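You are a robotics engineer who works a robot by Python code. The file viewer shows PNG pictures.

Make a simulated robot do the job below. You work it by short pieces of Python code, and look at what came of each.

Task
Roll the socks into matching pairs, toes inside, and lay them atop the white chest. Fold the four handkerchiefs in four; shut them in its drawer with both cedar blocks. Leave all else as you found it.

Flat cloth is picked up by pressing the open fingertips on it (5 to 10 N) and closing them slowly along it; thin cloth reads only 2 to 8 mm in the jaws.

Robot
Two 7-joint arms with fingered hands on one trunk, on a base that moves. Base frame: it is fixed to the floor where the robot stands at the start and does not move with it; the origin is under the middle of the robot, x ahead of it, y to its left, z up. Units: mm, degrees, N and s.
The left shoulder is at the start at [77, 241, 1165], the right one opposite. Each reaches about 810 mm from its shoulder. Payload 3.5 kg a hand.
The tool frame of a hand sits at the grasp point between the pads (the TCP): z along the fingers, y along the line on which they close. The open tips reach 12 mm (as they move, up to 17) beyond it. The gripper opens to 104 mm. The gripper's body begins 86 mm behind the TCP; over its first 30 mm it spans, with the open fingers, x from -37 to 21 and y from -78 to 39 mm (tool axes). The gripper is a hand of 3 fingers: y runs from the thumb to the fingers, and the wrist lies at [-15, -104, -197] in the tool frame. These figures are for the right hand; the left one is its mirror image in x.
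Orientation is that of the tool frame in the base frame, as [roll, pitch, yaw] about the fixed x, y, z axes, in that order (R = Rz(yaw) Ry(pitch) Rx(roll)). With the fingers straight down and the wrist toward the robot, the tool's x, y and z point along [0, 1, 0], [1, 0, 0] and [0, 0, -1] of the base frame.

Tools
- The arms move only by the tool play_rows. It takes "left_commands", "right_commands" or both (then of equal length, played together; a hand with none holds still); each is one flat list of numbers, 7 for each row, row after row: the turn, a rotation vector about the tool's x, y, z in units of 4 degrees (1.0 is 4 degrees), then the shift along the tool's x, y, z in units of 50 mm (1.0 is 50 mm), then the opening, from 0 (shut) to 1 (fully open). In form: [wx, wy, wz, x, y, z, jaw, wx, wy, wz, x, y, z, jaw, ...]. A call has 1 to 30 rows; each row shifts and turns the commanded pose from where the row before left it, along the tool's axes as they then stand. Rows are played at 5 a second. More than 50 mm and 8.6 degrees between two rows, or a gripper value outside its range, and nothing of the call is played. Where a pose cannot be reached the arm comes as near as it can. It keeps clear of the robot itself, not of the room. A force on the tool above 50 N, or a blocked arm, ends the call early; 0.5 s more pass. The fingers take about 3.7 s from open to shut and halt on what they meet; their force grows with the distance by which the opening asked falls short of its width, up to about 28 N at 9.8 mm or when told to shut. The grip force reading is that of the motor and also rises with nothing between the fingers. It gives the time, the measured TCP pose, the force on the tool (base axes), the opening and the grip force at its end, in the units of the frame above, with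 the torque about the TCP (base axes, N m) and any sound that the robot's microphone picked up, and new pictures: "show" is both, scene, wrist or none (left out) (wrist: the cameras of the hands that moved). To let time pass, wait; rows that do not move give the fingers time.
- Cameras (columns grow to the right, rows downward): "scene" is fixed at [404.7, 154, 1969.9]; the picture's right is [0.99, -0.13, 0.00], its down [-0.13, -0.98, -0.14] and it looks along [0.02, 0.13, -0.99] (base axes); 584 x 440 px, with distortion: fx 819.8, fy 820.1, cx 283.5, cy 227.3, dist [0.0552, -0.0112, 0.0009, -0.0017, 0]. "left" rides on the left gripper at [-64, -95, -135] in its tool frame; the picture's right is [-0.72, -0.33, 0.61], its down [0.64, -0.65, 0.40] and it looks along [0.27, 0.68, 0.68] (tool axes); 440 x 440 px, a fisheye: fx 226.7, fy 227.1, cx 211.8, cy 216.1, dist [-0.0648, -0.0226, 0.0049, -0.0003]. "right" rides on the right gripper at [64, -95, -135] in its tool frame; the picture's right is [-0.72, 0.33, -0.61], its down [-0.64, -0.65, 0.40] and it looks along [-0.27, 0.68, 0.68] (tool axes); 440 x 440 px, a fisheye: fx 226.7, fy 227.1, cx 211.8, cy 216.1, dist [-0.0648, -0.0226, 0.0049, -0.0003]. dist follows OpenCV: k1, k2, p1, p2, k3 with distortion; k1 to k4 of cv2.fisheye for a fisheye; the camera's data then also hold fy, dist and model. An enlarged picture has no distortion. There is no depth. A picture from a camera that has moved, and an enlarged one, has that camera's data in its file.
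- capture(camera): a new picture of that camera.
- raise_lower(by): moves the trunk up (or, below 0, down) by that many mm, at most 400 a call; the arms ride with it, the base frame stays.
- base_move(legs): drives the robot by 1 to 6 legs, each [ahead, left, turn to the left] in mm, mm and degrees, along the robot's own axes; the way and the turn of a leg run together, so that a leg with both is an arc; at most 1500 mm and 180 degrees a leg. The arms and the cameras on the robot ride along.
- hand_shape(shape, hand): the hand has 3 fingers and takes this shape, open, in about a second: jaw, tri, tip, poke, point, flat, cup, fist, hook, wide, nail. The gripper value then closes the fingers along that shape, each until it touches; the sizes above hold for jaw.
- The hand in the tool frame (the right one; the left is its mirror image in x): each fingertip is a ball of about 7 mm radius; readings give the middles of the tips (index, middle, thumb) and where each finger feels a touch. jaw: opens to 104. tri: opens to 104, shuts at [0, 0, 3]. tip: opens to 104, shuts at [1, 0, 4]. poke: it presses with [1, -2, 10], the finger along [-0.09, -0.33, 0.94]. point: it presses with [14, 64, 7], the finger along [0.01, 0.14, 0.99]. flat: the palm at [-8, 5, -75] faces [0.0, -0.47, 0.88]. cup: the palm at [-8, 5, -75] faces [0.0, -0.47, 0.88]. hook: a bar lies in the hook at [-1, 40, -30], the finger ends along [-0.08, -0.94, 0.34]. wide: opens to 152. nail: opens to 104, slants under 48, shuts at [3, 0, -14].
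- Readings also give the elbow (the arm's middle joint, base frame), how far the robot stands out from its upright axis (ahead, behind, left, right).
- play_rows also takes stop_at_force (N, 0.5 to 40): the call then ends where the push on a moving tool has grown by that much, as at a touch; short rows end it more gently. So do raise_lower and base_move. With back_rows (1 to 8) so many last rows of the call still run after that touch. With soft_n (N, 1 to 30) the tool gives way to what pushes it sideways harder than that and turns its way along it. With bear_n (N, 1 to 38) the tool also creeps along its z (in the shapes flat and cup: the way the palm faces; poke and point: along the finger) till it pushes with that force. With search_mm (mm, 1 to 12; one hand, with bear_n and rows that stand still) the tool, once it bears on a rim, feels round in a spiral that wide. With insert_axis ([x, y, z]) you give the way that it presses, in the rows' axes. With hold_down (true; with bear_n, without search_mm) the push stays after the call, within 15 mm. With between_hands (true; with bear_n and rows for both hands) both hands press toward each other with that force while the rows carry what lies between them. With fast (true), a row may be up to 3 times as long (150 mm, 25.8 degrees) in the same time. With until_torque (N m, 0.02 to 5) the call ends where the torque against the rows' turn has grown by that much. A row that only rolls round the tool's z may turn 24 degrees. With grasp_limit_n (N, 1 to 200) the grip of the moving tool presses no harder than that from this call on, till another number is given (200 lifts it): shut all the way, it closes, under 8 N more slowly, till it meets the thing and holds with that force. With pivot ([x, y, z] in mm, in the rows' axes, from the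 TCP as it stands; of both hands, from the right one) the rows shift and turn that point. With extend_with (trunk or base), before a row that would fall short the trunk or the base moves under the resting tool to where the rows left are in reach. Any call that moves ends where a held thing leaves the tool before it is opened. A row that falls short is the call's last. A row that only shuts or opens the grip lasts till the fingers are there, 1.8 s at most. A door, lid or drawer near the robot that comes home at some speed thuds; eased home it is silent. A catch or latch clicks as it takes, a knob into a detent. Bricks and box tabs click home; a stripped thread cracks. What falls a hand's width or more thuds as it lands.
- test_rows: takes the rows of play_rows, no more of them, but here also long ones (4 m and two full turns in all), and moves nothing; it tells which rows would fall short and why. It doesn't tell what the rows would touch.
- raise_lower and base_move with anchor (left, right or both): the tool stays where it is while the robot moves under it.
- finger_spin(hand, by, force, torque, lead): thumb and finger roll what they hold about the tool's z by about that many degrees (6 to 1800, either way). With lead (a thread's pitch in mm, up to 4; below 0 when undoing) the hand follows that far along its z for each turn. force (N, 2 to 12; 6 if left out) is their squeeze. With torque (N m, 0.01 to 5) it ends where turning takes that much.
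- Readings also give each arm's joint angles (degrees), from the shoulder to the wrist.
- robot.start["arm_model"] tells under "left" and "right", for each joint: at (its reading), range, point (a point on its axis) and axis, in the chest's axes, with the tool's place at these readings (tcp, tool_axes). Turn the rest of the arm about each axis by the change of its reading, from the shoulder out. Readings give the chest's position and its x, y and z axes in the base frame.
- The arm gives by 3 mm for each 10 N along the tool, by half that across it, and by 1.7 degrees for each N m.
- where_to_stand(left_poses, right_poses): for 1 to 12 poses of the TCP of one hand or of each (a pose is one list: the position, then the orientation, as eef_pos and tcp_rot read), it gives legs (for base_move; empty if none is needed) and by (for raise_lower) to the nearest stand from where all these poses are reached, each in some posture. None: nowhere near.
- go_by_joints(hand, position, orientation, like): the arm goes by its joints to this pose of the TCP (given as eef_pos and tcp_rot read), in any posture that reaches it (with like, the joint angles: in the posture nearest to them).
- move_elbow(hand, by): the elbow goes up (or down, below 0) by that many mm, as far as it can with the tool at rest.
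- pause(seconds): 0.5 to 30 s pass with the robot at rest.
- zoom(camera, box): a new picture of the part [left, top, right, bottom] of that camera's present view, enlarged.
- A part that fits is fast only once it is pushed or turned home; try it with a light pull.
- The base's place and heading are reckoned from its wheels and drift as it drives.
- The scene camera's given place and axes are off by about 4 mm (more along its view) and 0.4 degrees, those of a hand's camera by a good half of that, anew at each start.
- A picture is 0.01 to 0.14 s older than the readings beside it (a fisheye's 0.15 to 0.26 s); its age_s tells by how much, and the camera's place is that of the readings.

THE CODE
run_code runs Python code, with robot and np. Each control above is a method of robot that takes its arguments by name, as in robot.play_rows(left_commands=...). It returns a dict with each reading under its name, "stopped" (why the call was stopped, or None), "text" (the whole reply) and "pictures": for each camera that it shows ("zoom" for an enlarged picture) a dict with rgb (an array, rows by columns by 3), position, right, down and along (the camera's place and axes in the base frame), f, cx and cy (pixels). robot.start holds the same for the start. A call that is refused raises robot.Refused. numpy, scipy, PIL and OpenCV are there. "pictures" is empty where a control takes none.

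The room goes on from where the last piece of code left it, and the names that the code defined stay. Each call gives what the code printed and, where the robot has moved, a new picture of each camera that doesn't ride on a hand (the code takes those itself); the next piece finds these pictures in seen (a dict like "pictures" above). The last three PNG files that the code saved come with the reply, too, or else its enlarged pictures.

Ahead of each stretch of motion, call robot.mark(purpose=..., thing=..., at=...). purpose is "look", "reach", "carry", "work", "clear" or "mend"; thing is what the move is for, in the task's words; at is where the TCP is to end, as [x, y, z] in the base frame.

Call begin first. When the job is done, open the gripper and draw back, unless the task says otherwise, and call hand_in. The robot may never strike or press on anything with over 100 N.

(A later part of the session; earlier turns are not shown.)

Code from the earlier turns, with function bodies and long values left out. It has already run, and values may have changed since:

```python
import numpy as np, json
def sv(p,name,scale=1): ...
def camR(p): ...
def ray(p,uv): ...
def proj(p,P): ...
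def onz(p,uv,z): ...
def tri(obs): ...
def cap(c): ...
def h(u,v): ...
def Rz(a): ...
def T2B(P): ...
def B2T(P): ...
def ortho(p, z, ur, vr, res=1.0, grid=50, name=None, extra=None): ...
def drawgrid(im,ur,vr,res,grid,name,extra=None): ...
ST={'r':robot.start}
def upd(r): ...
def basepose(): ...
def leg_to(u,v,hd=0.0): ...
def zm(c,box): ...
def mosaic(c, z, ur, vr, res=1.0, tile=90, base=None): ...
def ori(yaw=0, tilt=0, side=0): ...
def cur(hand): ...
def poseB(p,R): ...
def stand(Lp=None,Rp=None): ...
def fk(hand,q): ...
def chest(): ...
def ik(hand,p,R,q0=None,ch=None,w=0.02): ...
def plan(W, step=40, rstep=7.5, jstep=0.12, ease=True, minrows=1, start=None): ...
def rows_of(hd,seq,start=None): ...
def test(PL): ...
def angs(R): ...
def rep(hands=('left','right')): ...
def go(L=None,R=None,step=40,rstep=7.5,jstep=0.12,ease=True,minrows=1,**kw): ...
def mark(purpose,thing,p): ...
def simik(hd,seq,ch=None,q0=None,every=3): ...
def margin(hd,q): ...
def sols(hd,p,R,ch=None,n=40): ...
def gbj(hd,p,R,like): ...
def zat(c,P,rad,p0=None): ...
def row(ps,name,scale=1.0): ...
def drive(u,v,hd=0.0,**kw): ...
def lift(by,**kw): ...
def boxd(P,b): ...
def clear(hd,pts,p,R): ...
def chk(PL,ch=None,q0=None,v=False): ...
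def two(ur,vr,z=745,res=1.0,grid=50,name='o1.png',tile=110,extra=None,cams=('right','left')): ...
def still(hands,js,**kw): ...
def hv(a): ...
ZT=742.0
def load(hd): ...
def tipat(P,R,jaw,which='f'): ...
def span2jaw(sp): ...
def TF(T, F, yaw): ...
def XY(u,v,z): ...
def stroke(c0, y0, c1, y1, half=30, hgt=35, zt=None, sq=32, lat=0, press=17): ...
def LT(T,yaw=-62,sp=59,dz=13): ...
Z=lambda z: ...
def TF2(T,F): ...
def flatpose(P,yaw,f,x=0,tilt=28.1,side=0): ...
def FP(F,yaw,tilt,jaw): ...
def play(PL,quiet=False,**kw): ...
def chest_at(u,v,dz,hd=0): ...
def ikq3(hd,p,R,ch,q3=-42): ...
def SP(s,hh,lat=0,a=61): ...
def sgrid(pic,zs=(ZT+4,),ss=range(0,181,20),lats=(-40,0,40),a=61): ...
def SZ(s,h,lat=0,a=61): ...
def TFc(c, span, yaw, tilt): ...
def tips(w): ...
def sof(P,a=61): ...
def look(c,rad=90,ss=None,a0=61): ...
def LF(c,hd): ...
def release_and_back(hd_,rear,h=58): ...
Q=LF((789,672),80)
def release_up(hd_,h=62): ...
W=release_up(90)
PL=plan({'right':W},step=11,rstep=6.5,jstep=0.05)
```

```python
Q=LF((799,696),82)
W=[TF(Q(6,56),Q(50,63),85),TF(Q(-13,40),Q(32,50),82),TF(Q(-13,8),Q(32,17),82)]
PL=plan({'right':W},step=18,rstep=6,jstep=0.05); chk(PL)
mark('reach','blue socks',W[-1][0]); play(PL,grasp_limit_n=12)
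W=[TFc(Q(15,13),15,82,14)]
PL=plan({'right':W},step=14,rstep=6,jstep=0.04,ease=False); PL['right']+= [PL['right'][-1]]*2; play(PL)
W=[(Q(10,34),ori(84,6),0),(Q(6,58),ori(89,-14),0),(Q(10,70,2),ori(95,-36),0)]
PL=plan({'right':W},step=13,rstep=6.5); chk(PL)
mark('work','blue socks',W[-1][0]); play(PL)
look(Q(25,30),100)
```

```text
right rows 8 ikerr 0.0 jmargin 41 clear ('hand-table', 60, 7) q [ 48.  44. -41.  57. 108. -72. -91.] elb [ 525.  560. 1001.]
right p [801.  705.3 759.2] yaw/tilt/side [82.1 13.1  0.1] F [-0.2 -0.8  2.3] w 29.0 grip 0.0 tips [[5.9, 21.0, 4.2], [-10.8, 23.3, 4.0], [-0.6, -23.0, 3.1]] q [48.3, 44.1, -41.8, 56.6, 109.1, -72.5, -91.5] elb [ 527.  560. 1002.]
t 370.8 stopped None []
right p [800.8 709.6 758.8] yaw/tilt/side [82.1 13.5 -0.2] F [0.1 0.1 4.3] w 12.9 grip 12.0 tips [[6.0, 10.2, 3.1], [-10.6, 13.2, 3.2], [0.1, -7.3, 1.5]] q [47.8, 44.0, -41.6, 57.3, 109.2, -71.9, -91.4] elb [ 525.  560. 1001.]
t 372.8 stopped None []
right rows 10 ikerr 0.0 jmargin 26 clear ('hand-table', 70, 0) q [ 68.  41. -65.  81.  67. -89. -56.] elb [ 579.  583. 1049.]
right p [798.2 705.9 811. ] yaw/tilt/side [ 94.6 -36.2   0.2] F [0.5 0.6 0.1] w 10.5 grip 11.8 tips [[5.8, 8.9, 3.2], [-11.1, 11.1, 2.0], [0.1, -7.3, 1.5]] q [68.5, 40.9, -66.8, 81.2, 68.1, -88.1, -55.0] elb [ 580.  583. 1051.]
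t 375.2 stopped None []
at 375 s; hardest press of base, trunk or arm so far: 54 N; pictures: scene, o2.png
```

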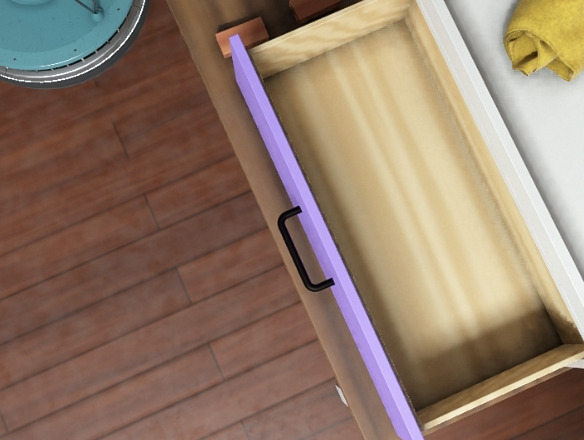

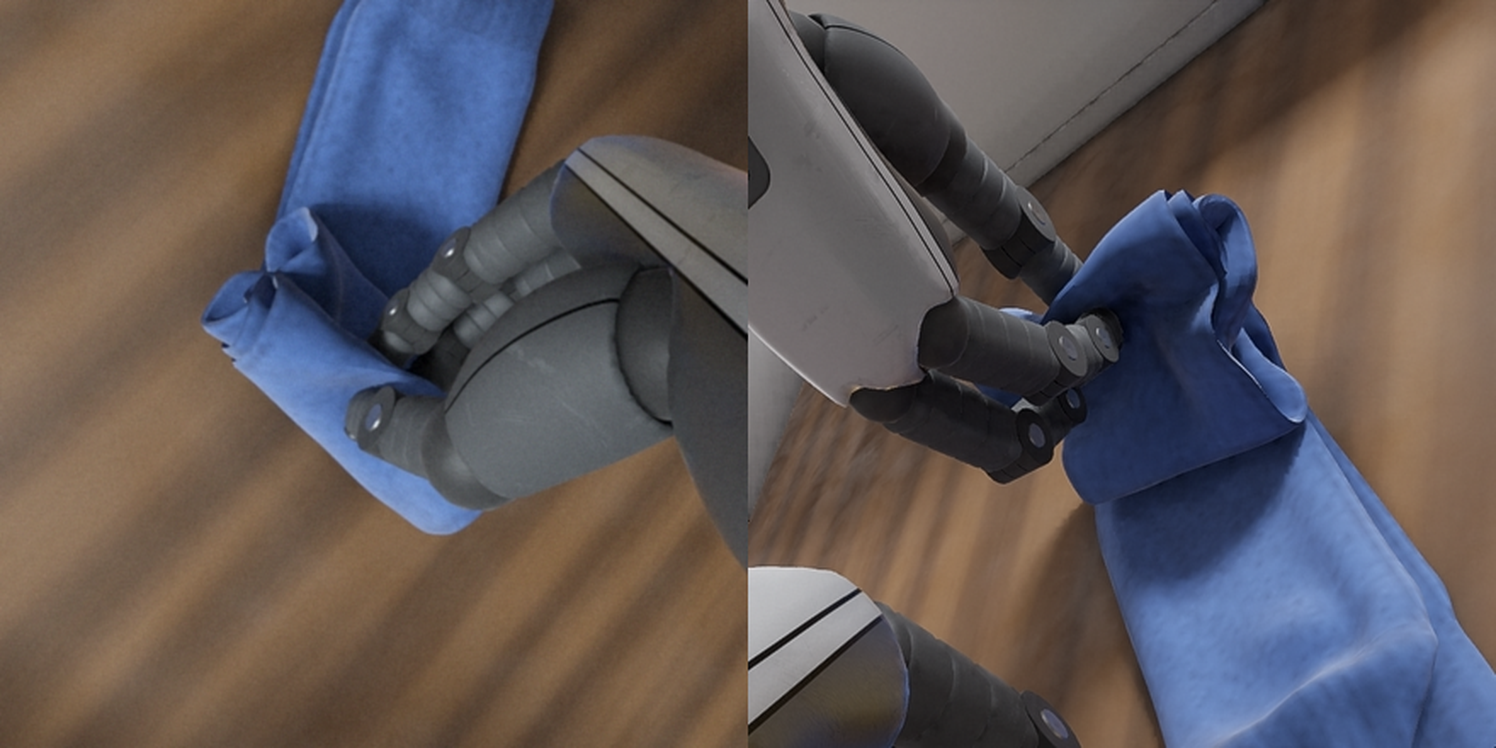

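```python
Q2=LF((798,706),106)
W=[(Q2(20,72),ori(101,-57),0),(Q2(46,60),ori(106,-60),0),(Q2(66,44),ori(110,-55),0)]
PL=plan({'right':W},step=13,rstep=6.5); chk(PL); test(PL)
mark('work','blue socks',W[-1][0]); play(PL)
look(Q2(40,25),100)
```

```text
right rows 9 ikerr 0.0 jmargin 16 clear ('hand-table', 74, 8) q [ 69.  29. -81.  86.  51. -95. -49.] elb [ 603.  642. 1031.]
right p [779.9 769.8 785.8] yaw/tilt/side [110.1 -54.8  -0.2] F [ 0.4 -0.   0.9] w 10.5 grip 12.0 tips [[4.1, 8.0, 3.4], [-10.6, 10.2, 1.4], [1.3, -8.4, 1.1]] q [68.8, 28.6, -80.0, 86.7, 50.3, -94.9, -49.0] elb [ 602.  642. 1029.]
t 377.5 stopped None []
at 377 s; hardest press of base, trunk or arm so far: 54 N; pictures: scene, o2.png
```

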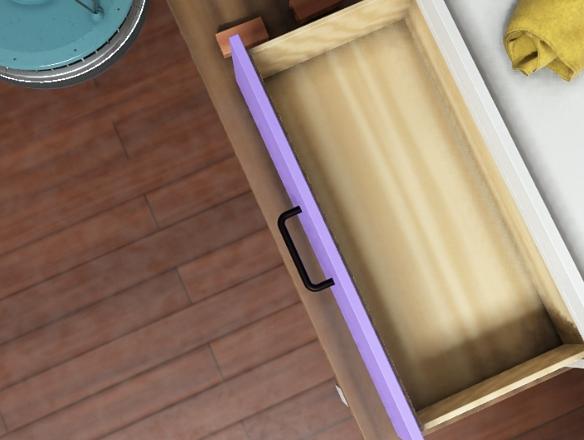

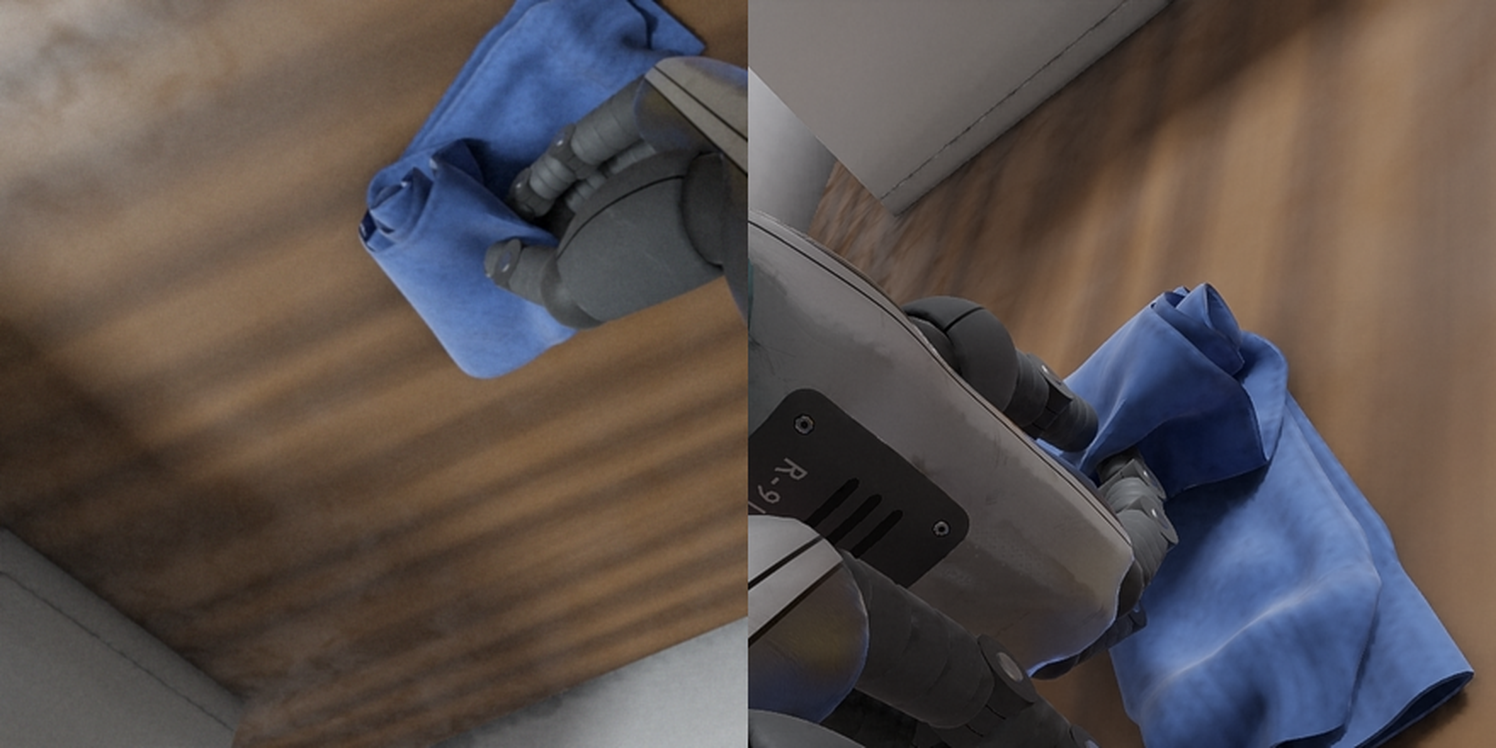

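```python
W=[(Q2(70,44),ori(110,-55),0),(Q2(86,36,2),ori(113,-50),0),(Q2(102,24,5),ori(115,-40),0)]
WL=[(XY(660,945,815),ori(-54,0),None),(XY(620,950,815),ori(-54,0),None),(XY(605,950,815),ori(-54,0),None)]
PL=plan({'right':W,'left':WL},step=16,rstep=6.5); chk(PL); test(PL)
mark('work','blue socks',W[-1][0]); play(PL)
look(Q2(70,25),100)
```

```text
right rows 10 ikerr 0.0 jmargin 20 clear ('hand-table', 69, 9) q [ 65.  31. -75.  88.  59. -87. -57.] elb [ 592.  630. 1020.]
left rows 10 ikerr 0.0 jmargin 23 clear ('fore-table', 92, 8) q [ 29.  10. -56. 121.  20. -85.   9.] elb [ 435. 1263.  887.]
right p [764.7 802.6 766.3] yaw/tilt/side [115.1 -40.3  -0.1] F [0.5 0.1 1.7] w 9.4 grip 11.7 tips [[4.9, 9.6, 3.5], [-10.8, 11.6, 2.7], [1.0, -6.7, 0.6]] q [65.3, 30.8, -75.1, 88.2, 58.6, -87.3, -56.5] elb [ 592.  630. 1019.]
left p [604.7 949.7 815.1] yaw/tilt/side [-53.9   0.   -0.2] F [0.4 0.5 0.1] w 30.4 grip 0.1 tips [[-5.8, 22.3, 4.0], [10.6, 21.4, 3.8], [0.1, -22.9, 2.8]] q [28.7, 10.2, -55.8, 121.5, 19.9, -85.3, 8.7] elb [ 435. 1263.  887.]
t 379.9 stopped None []
at 380 s; hardest press of base, trunk or arm so far: 54 N; pictures: scene, o2.png
```

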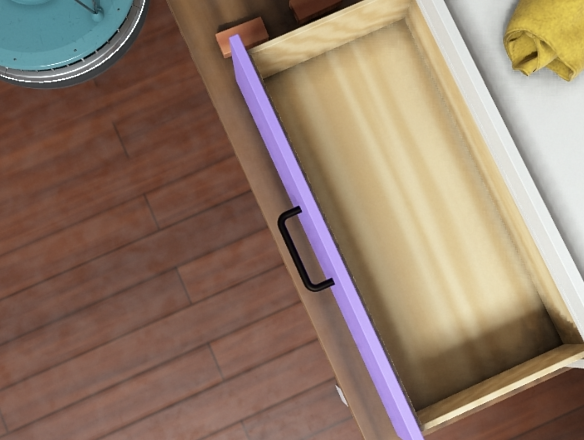

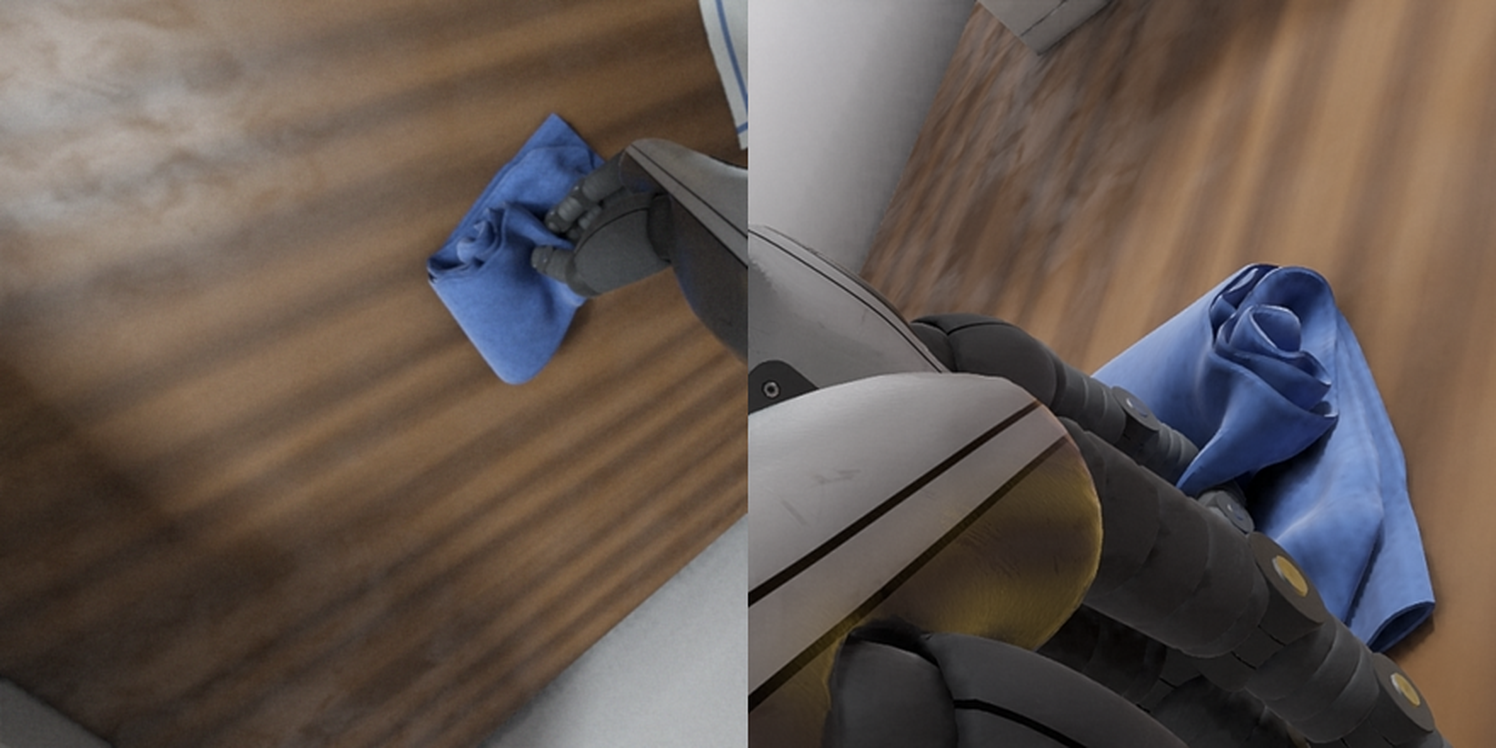

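```python
W=release_up(113,h=70)
PL=plan({'right':W},step=11,rstep=6.5,jstep=0.05); chk(PL)
mark('clear','blue socks',W[-1][0]); play(PL)
look(Q2(80,20),100); two((640,900),(660,960),z=760,res=0.5)
```

```text
right rows 13 ikerr 0.0 jmargin 29 clear ('hand-table', 71, 0) q [ 59.  37. -53.  75. 101. -85. -84.] elb [ 567.  594. 1014.]
right p [755.4 825.1 817.3] yaw/tilt/side [112.9   7.4  -0.1] F [ 0.1 -0.2 -0.3] w 25.5 grip 0.1 tips [[6.3, 19.9, 4.0], [-11.1, 20.2, 4.9], [0.0, -21.2, 2.9]] q [58.7, 37.5, -53.3, 74.1, 102.0, -84.6, -85.1] elb [ 567.  594. 1016.]
t 382.9 stopped None []
at 383 s; hardest press of base, trunk or arm so far: 54 N; pictures: scene, o2.png, o1.png
```

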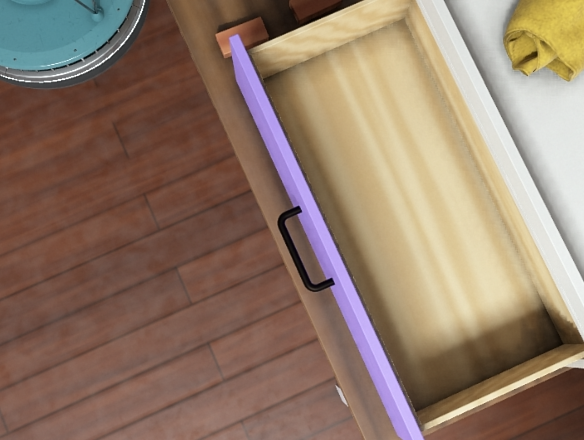

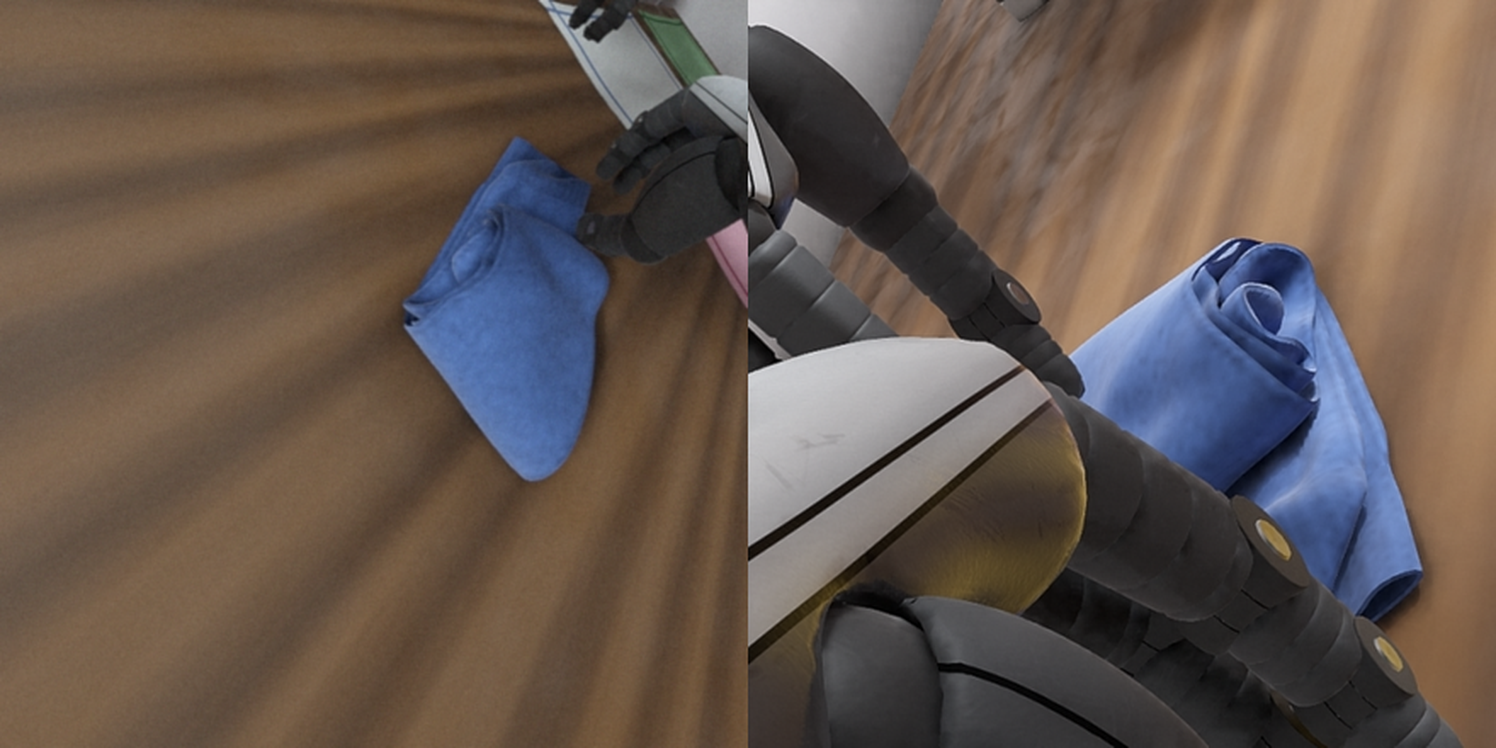

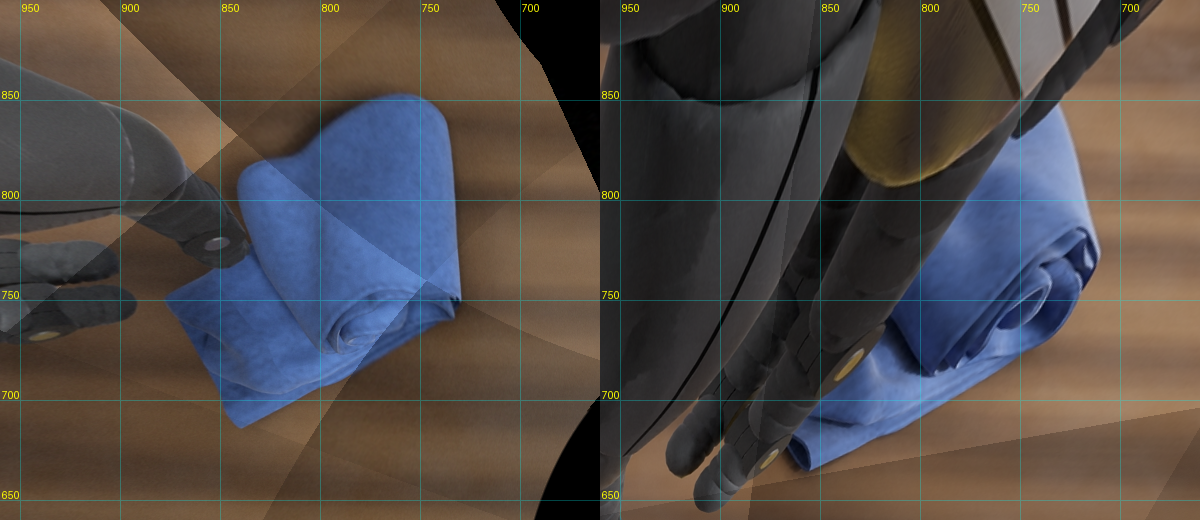

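```python
print({k:ST['r'][k] for k in ST['r'] if 'stand' in k or 'ahead' in k or 'out' in k})
ZC=927
def ZQ(c,hd):
    c=XY(c[0],c[1],ZC); return lambda a,h,l=0: c+a*hv(hd)+l*hv(hd+90)+np.array([0,0,h])
for hd_ in (90,70):
  Q3=ZQ((875,0),hd_)
  P={'right':[(Q3(40,170),ori(hd_,-10),0),(Q3(-10,80),ori(hd_,-30),0),(Q3(20,66),ori(hd_,-58),0),(Q3(60,44),ori(hd_,-55),0),(Q3(90,25),ori(hd_,-40),0),(Q3(100,75),ori(hd_,5),0)]}
  for (u,v,dz) in ((260,250,0),(260,250,80),(260,330,80),(260,200,120)):
    print(hd_,u,v,dz,end=' '); chk(P,chest_at(u,v,dz))
```

```text
{"right joints allow a turn about the tool's z of": [160.0, -100.0], 'stands out': [590.0, 240.0, 340.0, 480.0]}
90 260 250 0 right rows 6 ikerr 0.0 jmargin 10 clear ('hand-chest', 30, 4) q [ 88.  21. -51.  47.  97. -91. -66.] elb [ 624.  -80. 1125.]
90 260 250 80 right rows 6 ikerr 16.7 jmargin 9 clear ('hand-chest', 30, 4) q [ 85.   7. -48.  11.  91. -87. -90.] elb [ 608.   -6. 1217.]
90 260 330 80 right rows 6 ikerr 10.7 jmargin 9 clear ('hand-chest', 30, 4) q [ 85.  15. -46.  11.  89. -91. -96.] elb [ 603.   33. 1218.]
90 260 200 120 right rows 6 ikerr 40.1 jmargin 9 clear ('hand-chest', 30, 4) q [ 79.   2. -44.  11.  85. -79. -89.] elb [ 590.  -30. 1238.]
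70 260 250 0 right rows 6 ikerr 27.0 jmargin 2 clear ('hand-chest', 30, 4) q [101.   5. -53.   4.  94. -86. -73.] elb [ 639.    5. 1190.]
70 260 250 80 right rows 6 ikerr 49.6 jmargin 2 clear ('hand-chest', 30, 4) q [ 88.   5. -52.   4.  94. -75. -79.] elb [ 609.    6. 1228.]
70 260 330 80 right rows 6 ikerr 41.5 jmargin 9 clear ('hand-chest', 30, 4) q [ 84.  15. -41.  11.  85. -80. -81.] elb [ 602.   31. 1217.]
70 260 200 120 right rows 6 ikerr 71.3 jmargin 9 clear ('hand-chest', 30, 4) q [ 79.   3. -50.  11.  89. -66. -74.] elb [ 590.  -32. 1237.]
at 383 s; hardest press of base, trunk or arm so far: 54 N; pictures: none, as the robot has not moved
```

```python
Q=LF((792,733),102)
W=[TF(Q(20,66),Q(72,72),108),TF(Q(-13,46),Q(46,58),102),TF(Q(-13,8),Q(46,19),102)]
PL=plan({'right':W},step=18,rstep=6,jstep=0.05); chk(PL)
mark('reach','blue socks',W[-1][0]); play(PL,grasp_limit_n=14)
W=[TFc(Q(27,14),15,102,14)]
PL=plan({'right':W},step=14,rstep=6,jstep=0.04,ease=False); PL['right']+= [PL['right'][-1]]*2; play(PL)
W=[(Q(28,38),ori(102,4),0),(Q(36,70),ori(102,-14),0),(Q(52,100),ori(100,-28),0)]
PL=plan({'right':W},step=15,rstep=6.5); chk(PL)
mark('carry','blue socks',W[-1][0]); play(PL)
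look(Q(55,55),110)
```

```text
right rows 9 ikerr 0.0 jmargin 28 clear ('hand-table', 62, 8) q [  57.   36.  -50.   49.  106.  -84. -102.] elb [ 564.  599. 1009.]
right p [788.3 748.9 760.1] yaw/tilt/side [102.2  11.8   0. ] F [-0.3 -0.5  3.4] w 43.8 grip 0.0 tips [[5.8, 30.0, 3.5], [-11.3, 30.5, 4.3], [-0.8, -30.3, 3.1]] q [57.2, 36.4, -50.4, 49.1, 107.0, -84.3, -102.2] elb [ 565.  598. 1009.]
t 385.2 stopped None []
right p [786.7 758.2 760.4] yaw/tilt/side [102.   13.8   0.2] F [-0.2 -2.6  7.2] w 14.0 grip 14.0 tips [[6.6, 11.5, 2.1], [-11.4, 13.1, 3.4], [0.9, -9.9, 1.7]] q [56.7, 35.5, -49.5, 48.5, 107.9, -84.6, -102.4] elb [ 565.  602. 1006.]
t 388.1 stopped None []
right rows 8 ikerr 0.0 jmargin 26 clear ('hand-table', 72, 0) q [ 70.  38. -65.  88.  74. -89. -52.] elb [ 590.  597. 1053.]
right p [780.7 784.9 839.8] yaw/tilt/side [100.1 -27.9   0.1] F [0.  0.4 0.5] w 13.3 grip 14.1 tips [[6.1, 10.5, 2.8], [-11.0, 12.3, 3.3], [1.0, -10.2, 1.8]] q [71.0, 37.9, -67.0, 88.0, 75.1, -88.2, -51.2] elb [ 592.  596. 1056.]
t 390.2 stopped None []
at 390 s; hardest press of base, trunk or arm so far: 54 N; pictures: scene, o2.png
```

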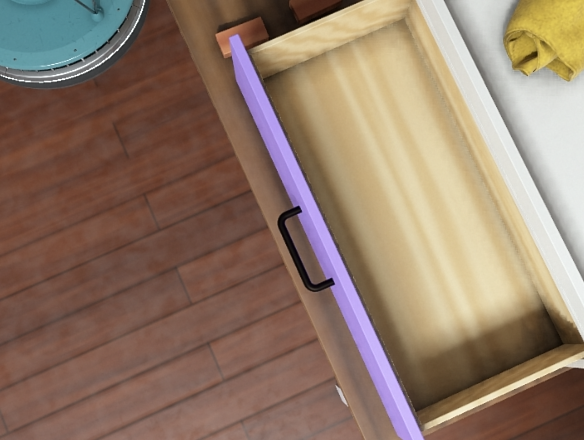

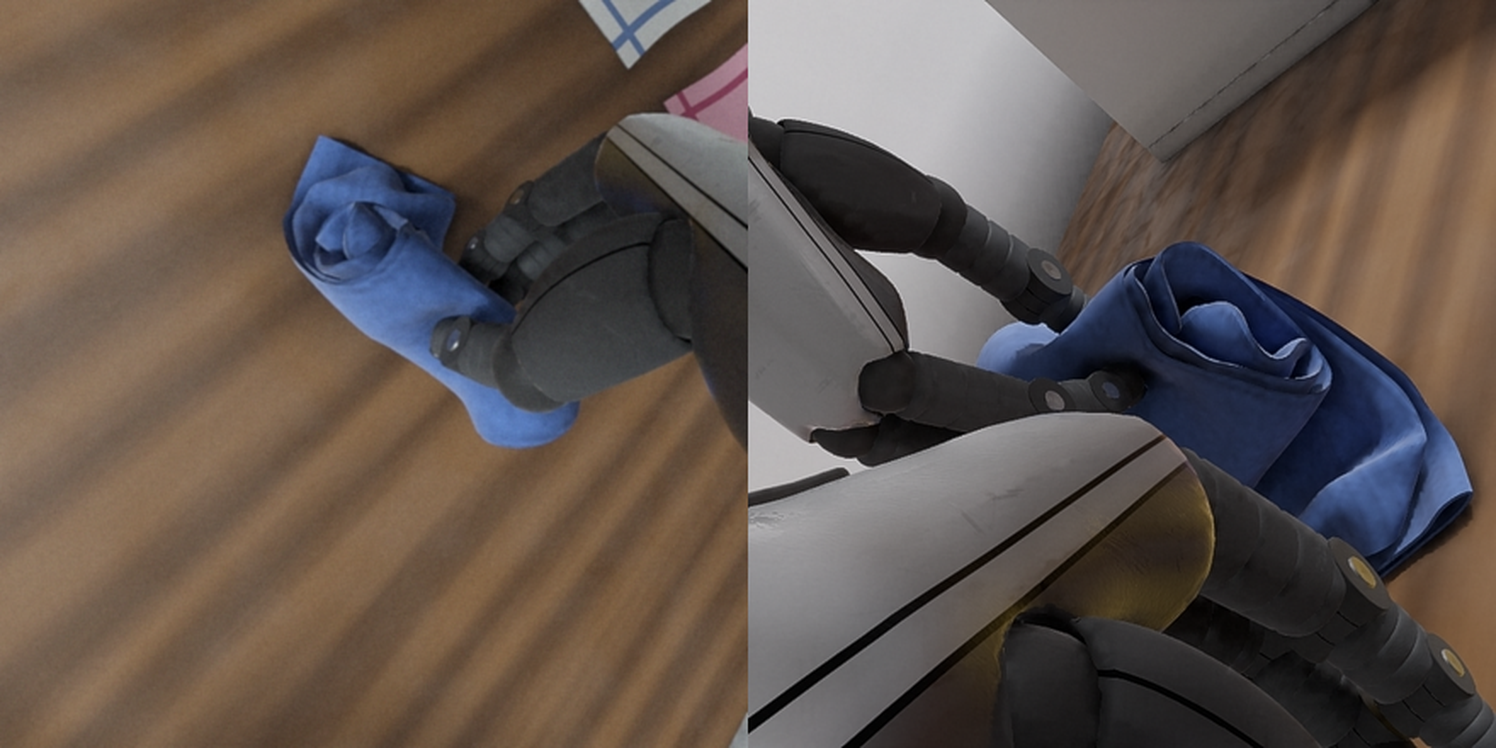

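```python
W=[(XY(765,785,930),ori(96,-28),0),(XY(715,770,1100),ori(90,-28),0)]
WL=[(XY(630,1000,920),ori(-52,0),None),(XY(670,1090,1070),ori(-50,5),None)]
PL=plan({'right':W,'left':WL},step=35,rstep=6.5); q=chk(PL); test(PL)
ch=chest_at(278,250,0)
Q3=ZQ((875,0),90)
P={'right':[(XY(720,15,1100),ori(86,-28),0),(XY(790,25,1118),ori(88,-28),0),(Q3(30,185),ori(90,-28),0),(Q3(10,130),ori(90,-28),0),(Q3(-10,90),ori(90,-30),0),(Q3(20,66),ori(90,-58),0),(Q3(60,44),ori(90,-55),0),(Q3(90,25),ori(90,-40),0),(Q3(100,75),ori(90,-5),0)]}
chk(P,ch,q0=q,v=True)
```

```text
right rows 10 ikerr 0.0 jmargin 2 clear ('hand-table', 164, 0) q [  98.   44.  -58.  102.  101. -113.  -24.] elb [ 600.  571. 1176.]
left rows 10 ikerr 0.0 jmargin 2 clear ('fore-table', 94, 0) q [  62.   18.  -23.  130.   64. -113.   17.] elb [ 564. 1323. 1013.]
right 0 [ 720.   15. 1100.] [  98.   43.  -58.  102.  101. -113.  -24.] [ 593. -177. 1177.] ('hand-chest', 190) 0.0
right 1 [ 790.   25. 1118.] [ 105.   33.  -63.   79.   95. -113.  -38.] [ 620. -133. 1203.] ('hand-chest', 203) 0.0
right 2 [ 875.   30. 1112.] [ 110.   17.  -69.   42.   88. -109.  -62.] [ 645.  -53. 1229.] ('hand-chest', 197) 0.0
right 3 [ 875.   10. 1057.] [ 103.   23.  -70.   52.   87. -105.  -60.] [ 642.  -85. 1194.] ('hand-chest', 142) 0.0
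right 4 [ 875.  -10. 1017.] [  99.   27.  -71.   55.   85. -102.  -61.] [ 637. -101. 1173.] ('hand-chest', 101) 0.0
right 5 [875.  20. 993.] [ 100.   11.  -86.   51.   71. -107.  -54.] [ 657.  -21. 1170.] ('hand-chest', 52) 0.0
right 6 [875.  60. 971.] [  98.    6.  -85.   46.   71. -104.  -52.] [ 658.    5. 1160.] ('hand-chest', 34) 0.0
right 7 [875.  90. 952.] [ 95.  10. -78.  50.  77. -98. -51.] [ 657.  -16. 1147.] ('hand-chest', 30) 0.0
right 8 [ 875.  100. 1002.] [ 90.  24. -59.  57.  95. -91. -57.] [ 640.  -89. 1133.] ('hand-chest', 89) 0.0
right rows 9 ikerr 0.0 jmargin 2 clear ('hand-chest', 30, 7) q [ 90.  24. -59.  57.  95. -91. -57.] elb [ 640.  -89. 1133.]
at 390 s; hardest press of base, trunk or arm so far: 54 N; pictures: scene
```

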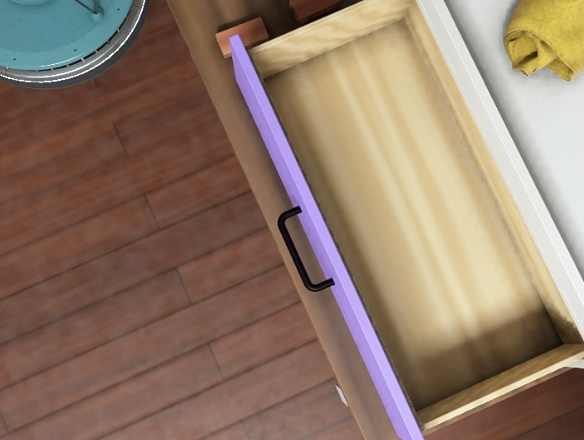

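```python
W=[(XY(765,785,930),ori(96,-28,-3),0),(XY(730,770,1095),ori(88,-28,-14),0)]
WL=[(XY(640,1000,930),ori(-50,5),None),(XY(700,1080,1090),ori(-45,18,10),None)]
PL=plan({'right':W,'left':WL},step=35,rstep=6.5); q=chk(PL); test(PL)
def sweep(poses,q,b0,b1,n=12,dz=0):
    c0=chest_at(b0[0],b0[1],dz,b0[2]); out={}
    for hd,(p,R,_) in poses.items():
        qq,e,pts=ik(hd,p,R,q[hd],c0); worst=('',999)
        for t in np.linspace(0,1,n):
            b=np.array(b0)*(1-t)+np.array(b1)*t; Rr=Rz(np.radians(b[2]-b0[2])); o0=np.array([b0[0],b0[1],0]); o=np.array([b[0],b[1],0])
            c=clear(hd,(pts-o0)@Rr.T+o,Rr@(p-o0)+o,Rr@R)
            if c[1]<worst[1]: worst=(c[0],c[1],round(t,2))
        print(hd,'sweep',worst,'end',(Rr@(p-o0)+o).round(0))
sweep({h:PL[h][-1] for h in PL},q,(259,981,3.6),(276,250,0))
```

```text
right rows 11 ikerr 0.0 jmargin 6 clear ('hand-table', 162, 0) q [  94.   46.  -53.  112.   89. -109.  -22.] elb [ 592.  559. 1162.]
left rows 11 ikerr 0.0 jmargin 6 clear ('fore-table', 93, 0) q [  58.   14.  -21.  136.   47. -109.    9.] elb [ 557. 1302.  992.]
right sweep ('hand-chest', 185, np.float64(0.55)) end [ 733.   10. 1095.]
left sweep ('fore-front', 94, np.float64(1.0)) end [ 722.  321. 1090.]
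at 390 s; hardest press of base, trunk or arm so far: 54 N; pictures: scene
```

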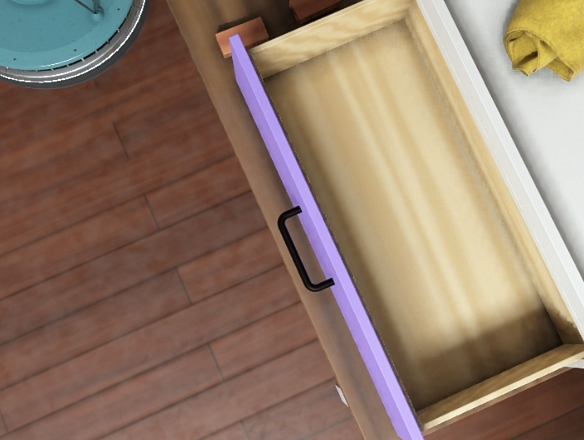

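```python
mark('carry','blue socks',XY(733,10,1095)); play(PL)
if not ST['bad']:
    sweep({h:(*cur(h),0) for h in PL},{h:ST['r'][h+'_joint angles'] for h in PL},(259,981,3.6),(274,250,0))
    print(ST['r']['left_elbow'],ST['r']['right_elbow'])
    look(cur('right')[0]-[0,0,50],120)
```

```text
right p [ 730.1  770.8 1094.2] yaw/tilt/side [ 87.7 -28.2 -13.9] F [-0.1  0.9  0.1] w 13.3 grip 14.0 tips [[6.1, 10.5, 2.8], [-11.0, 12.3, 3.3], [0.1, -10.3, 1.9]] q [101.0, 48.9, -62.6, 112.5, 92.3, -103.0, -21.8] elb [ 582.  550. 1187.]
left p [ 700.3 1079.6 1090.1] yaw/tilt/side [-45.1  17.9  10.1] F [-0.5  0.7 -0.2] w 30.4 grip 0.1 tips [[-5.8, 22.3, 4.0], [10.6, 21.4, 3.8], [0.1, -22.9, 2.8]] q [62.8, 23.3, -28.2, 135.7, 52.1, -99.9, 16.8] elb [ 556. 1347. 1020.]
t 392.9 stopped None []
right sweep ('hand-chest', 184, np.float64(0.64)) end [ 731.   11. 1094.]
left sweep ('fore-front', 145, np.float64(1.0)) end [ 721.  321. 1090.]
[163.1, 1448.0, 1020.0] [408.0, 689.0, 1187.0]
at 393 s; hardest press of base, trunk or arm so far: 54 N; pictures: scene, o2.png
```

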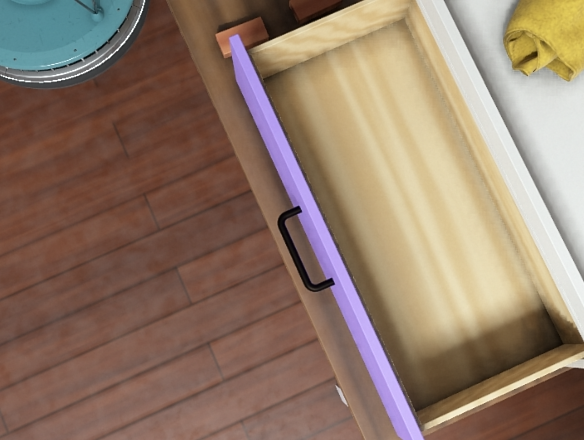

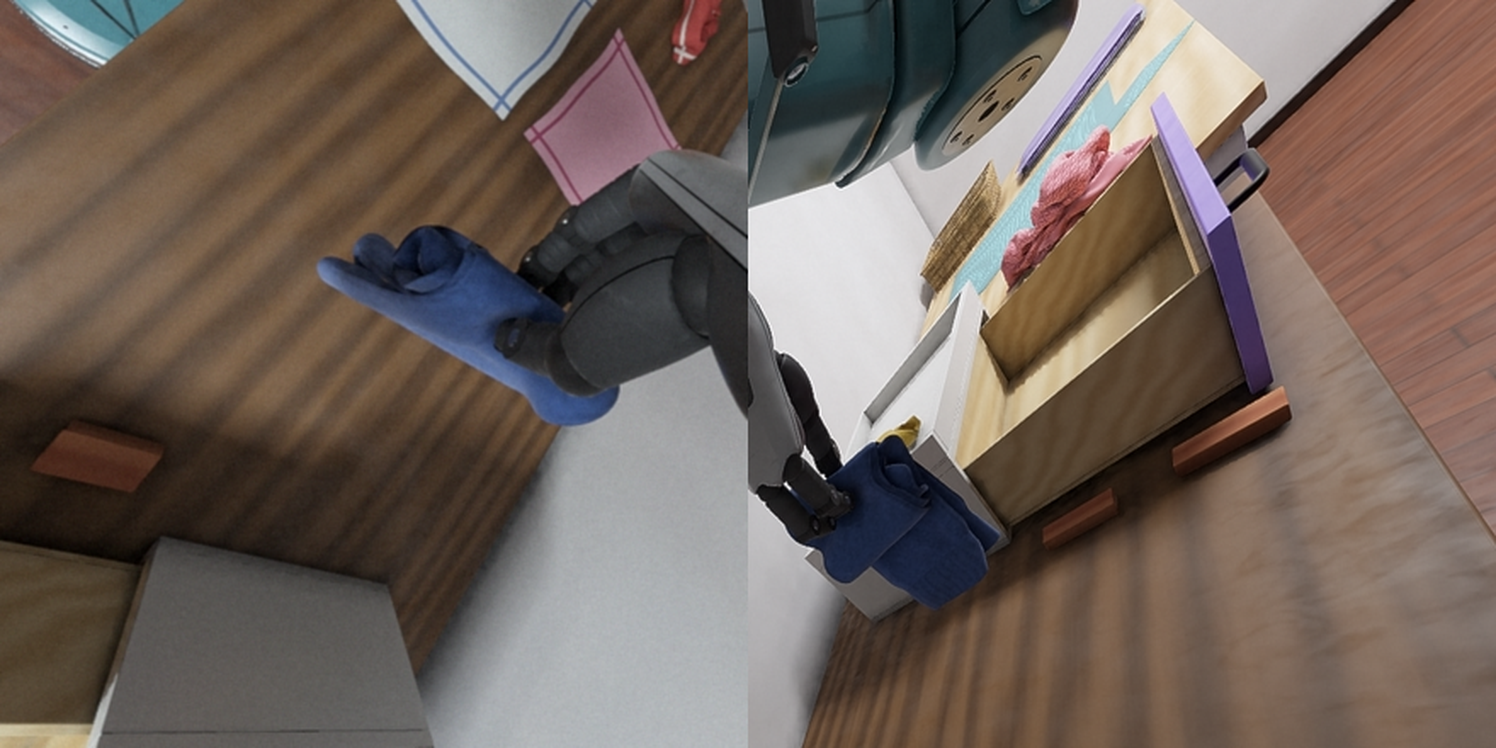

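```python
mark('carry','blue socks',XY(731,11,1094))
drive(274,250,0); rep()
a=cap('right');b=cap('left');row([a,b],'o2.png',1.8)
two((740,1080),(-190,440),z=927,res=0.8,cams=('left','scene'))
```

```text
base [277.42 239.72] 0.0 stopped None
left p [ 723.6  311.4 1090.4] yaw/tilt/side [-48.9  17.9  10.1] F [ 0.   0.8 -0.3] w 30.4 grip 0.0 tips [[-5.8, 22.3, 4.0], [10.6, 21.4, 3.8], [0.1, -22.9, 2.8]] q [62.8, 23.2, -28.2, 135.8, 52.1, -100.0, 16.8] elb [ 597.  588. 1020.]
right p [ 732.8    1.8 1094.8] yaw/tilt/side [ 84.  -28.2 -13.9] F [0.5 0.6 0.3] w 13.3 grip 13.6 tips [[6.1, 10.5, 2.8], [-11.0, 12.3, 3.3], [0.1, -10.3, 1.9]] q [101.0, 48.8, -62.5, 112.5, 92.4, -103.1, -21.8] elb [ 571. -210. 1187.]
t 397.4 stopped None []
at 398 s; hardest press of base, trunk or arm so far: 54 N; pictures: scene, o2.png, o1.png
```

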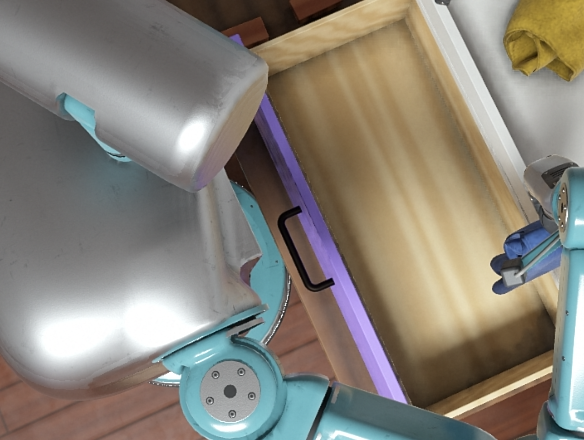

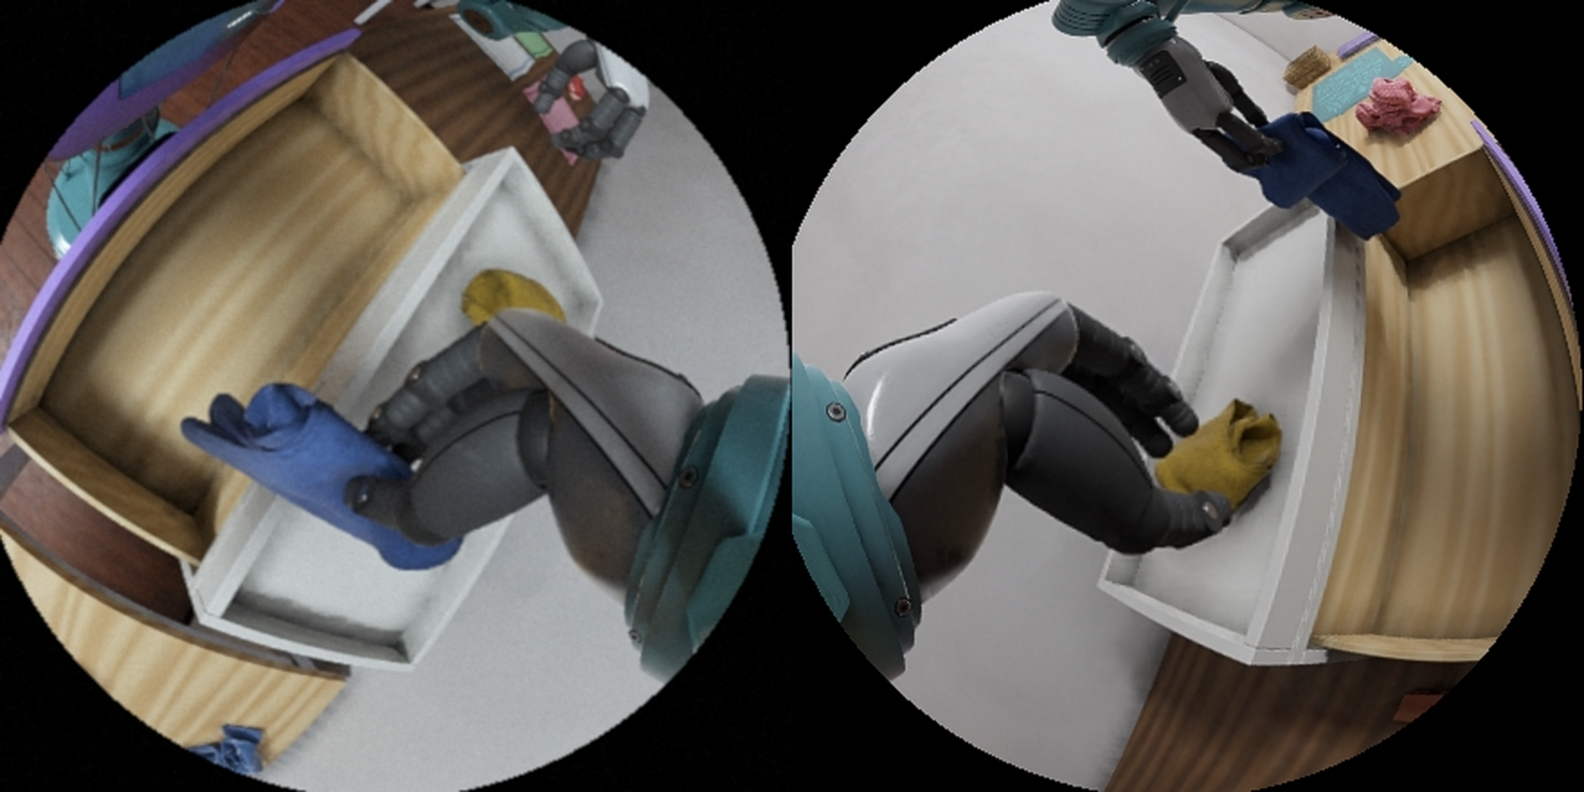

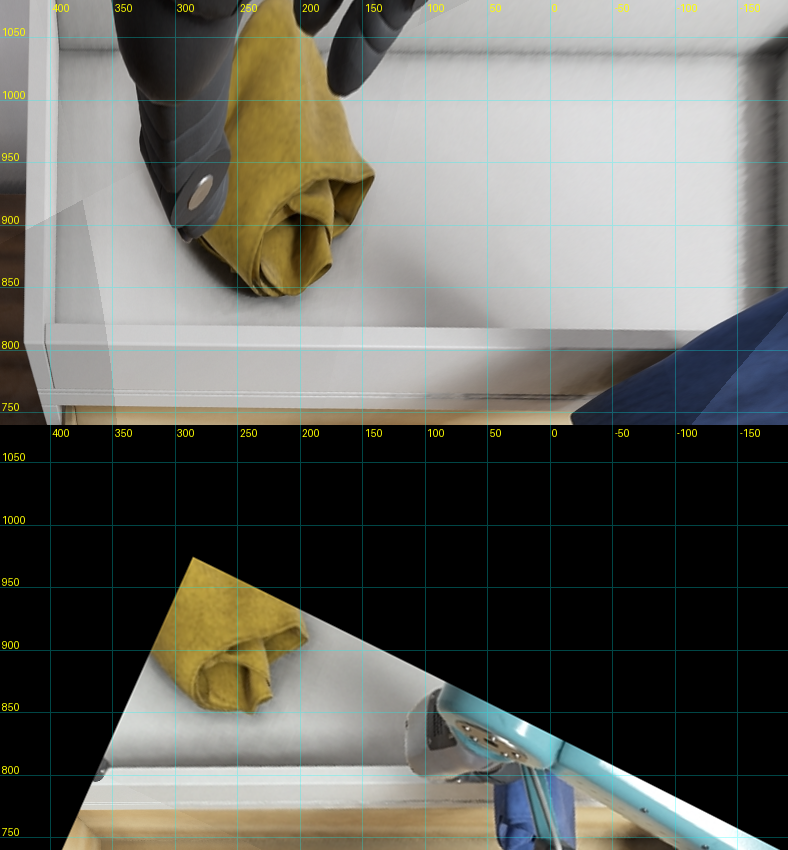

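```python
Q3=ZQ((885,-15),90)
W=[(XY(800,15,1118),ori(86,-28,-12),0),(Q3(50,180),ori(90,-28,-6),0),(Q3(46,128),ori(90,-28,0),0),(Q3(22,95),ori(90,-30),0),(Q3(0,72),ori(90,-36),0)]
PL=plan({'right':W},step=22,rstep=6.5); chk(PL); test(PL)
mark('carry','blue socks',W[-1][0]); play(PL)
look(Q3(25,40),110)
```

```text
right rows 15 ikerr 0.0 jmargin 10 clear ('hand-chest', 80, 14) q [  99.   22.  -75.   51.   81. -100.  -62.] elb [ 645.  -87. 1172.]
right p [885.5 -15.4 999. ] yaw/tilt/side [ 90.  -36.   -0.2] F [0.3 1.1 0.2] w 12.9 grip 13.8 tips [[6.1, 10.5, 2.8], [-11.0, 12.3, 3.3], [-0.5, -10.0, 2.0]] q [99.7, 22.4, -77.9, 51.2, 83.4, -99.3, -61.7] elb [ 644.  -89. 1176.]
t 401.8 stopped None []
at 402 s; hardest press of base, trunk or arm so far: 54 N; pictures: scene, o2.png
```

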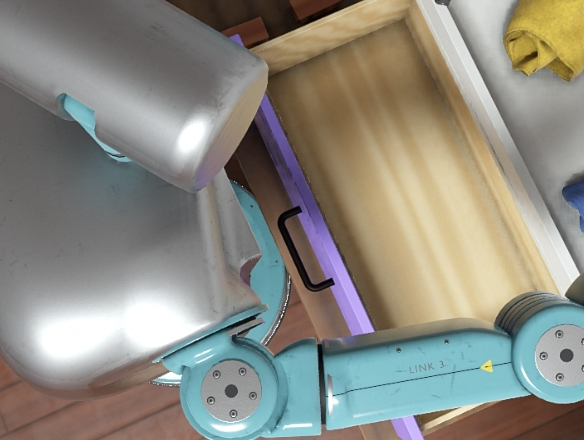

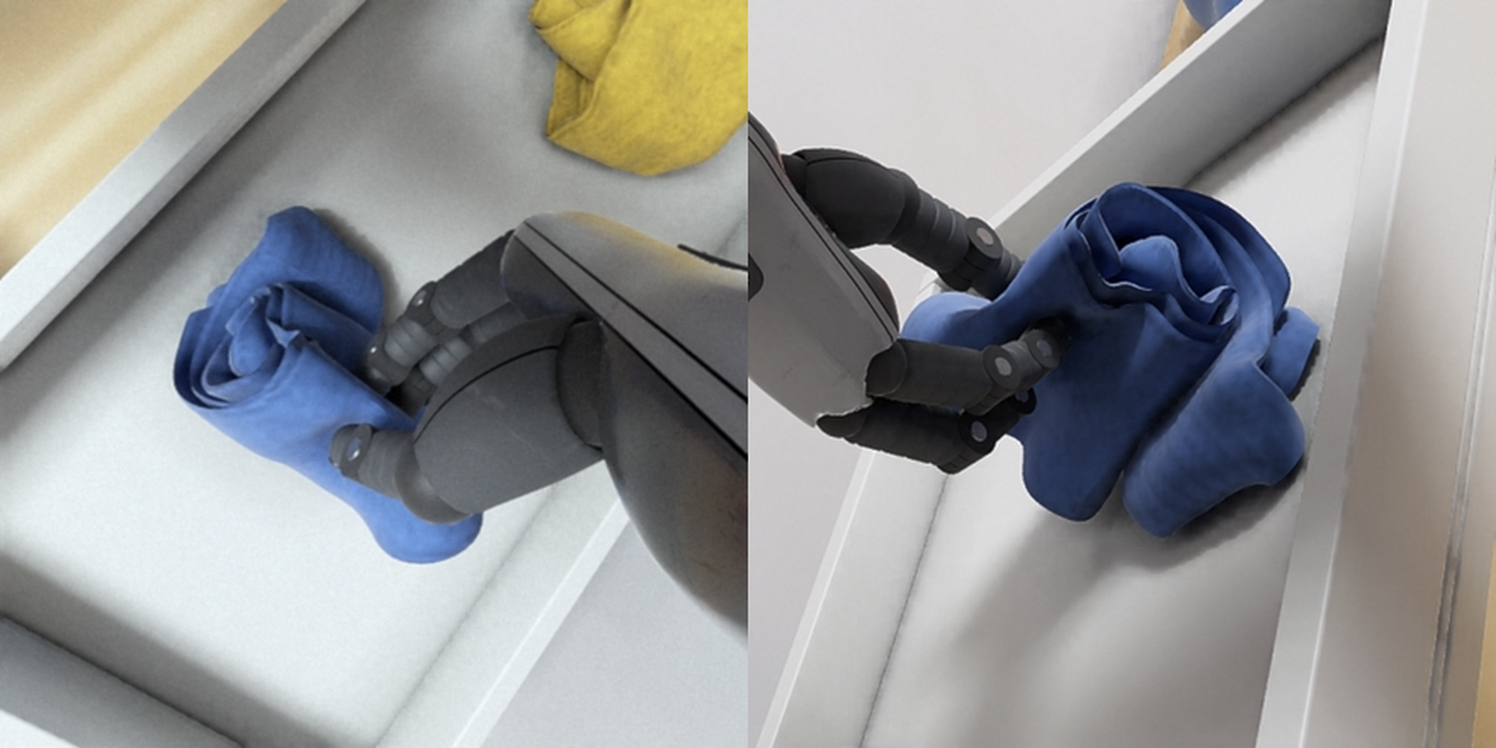

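```python
a=zat('right',Q3(25,15,35),55);b=zat('left',Q3(25,15,35),60);c=zat('scene',Q3(25,15,35),60);row([a,b,c],'o2.png',1.3)
```

```text
at 402 s; hardest press of base, trunk or arm so far: 54 N; pictures: o2.png
```

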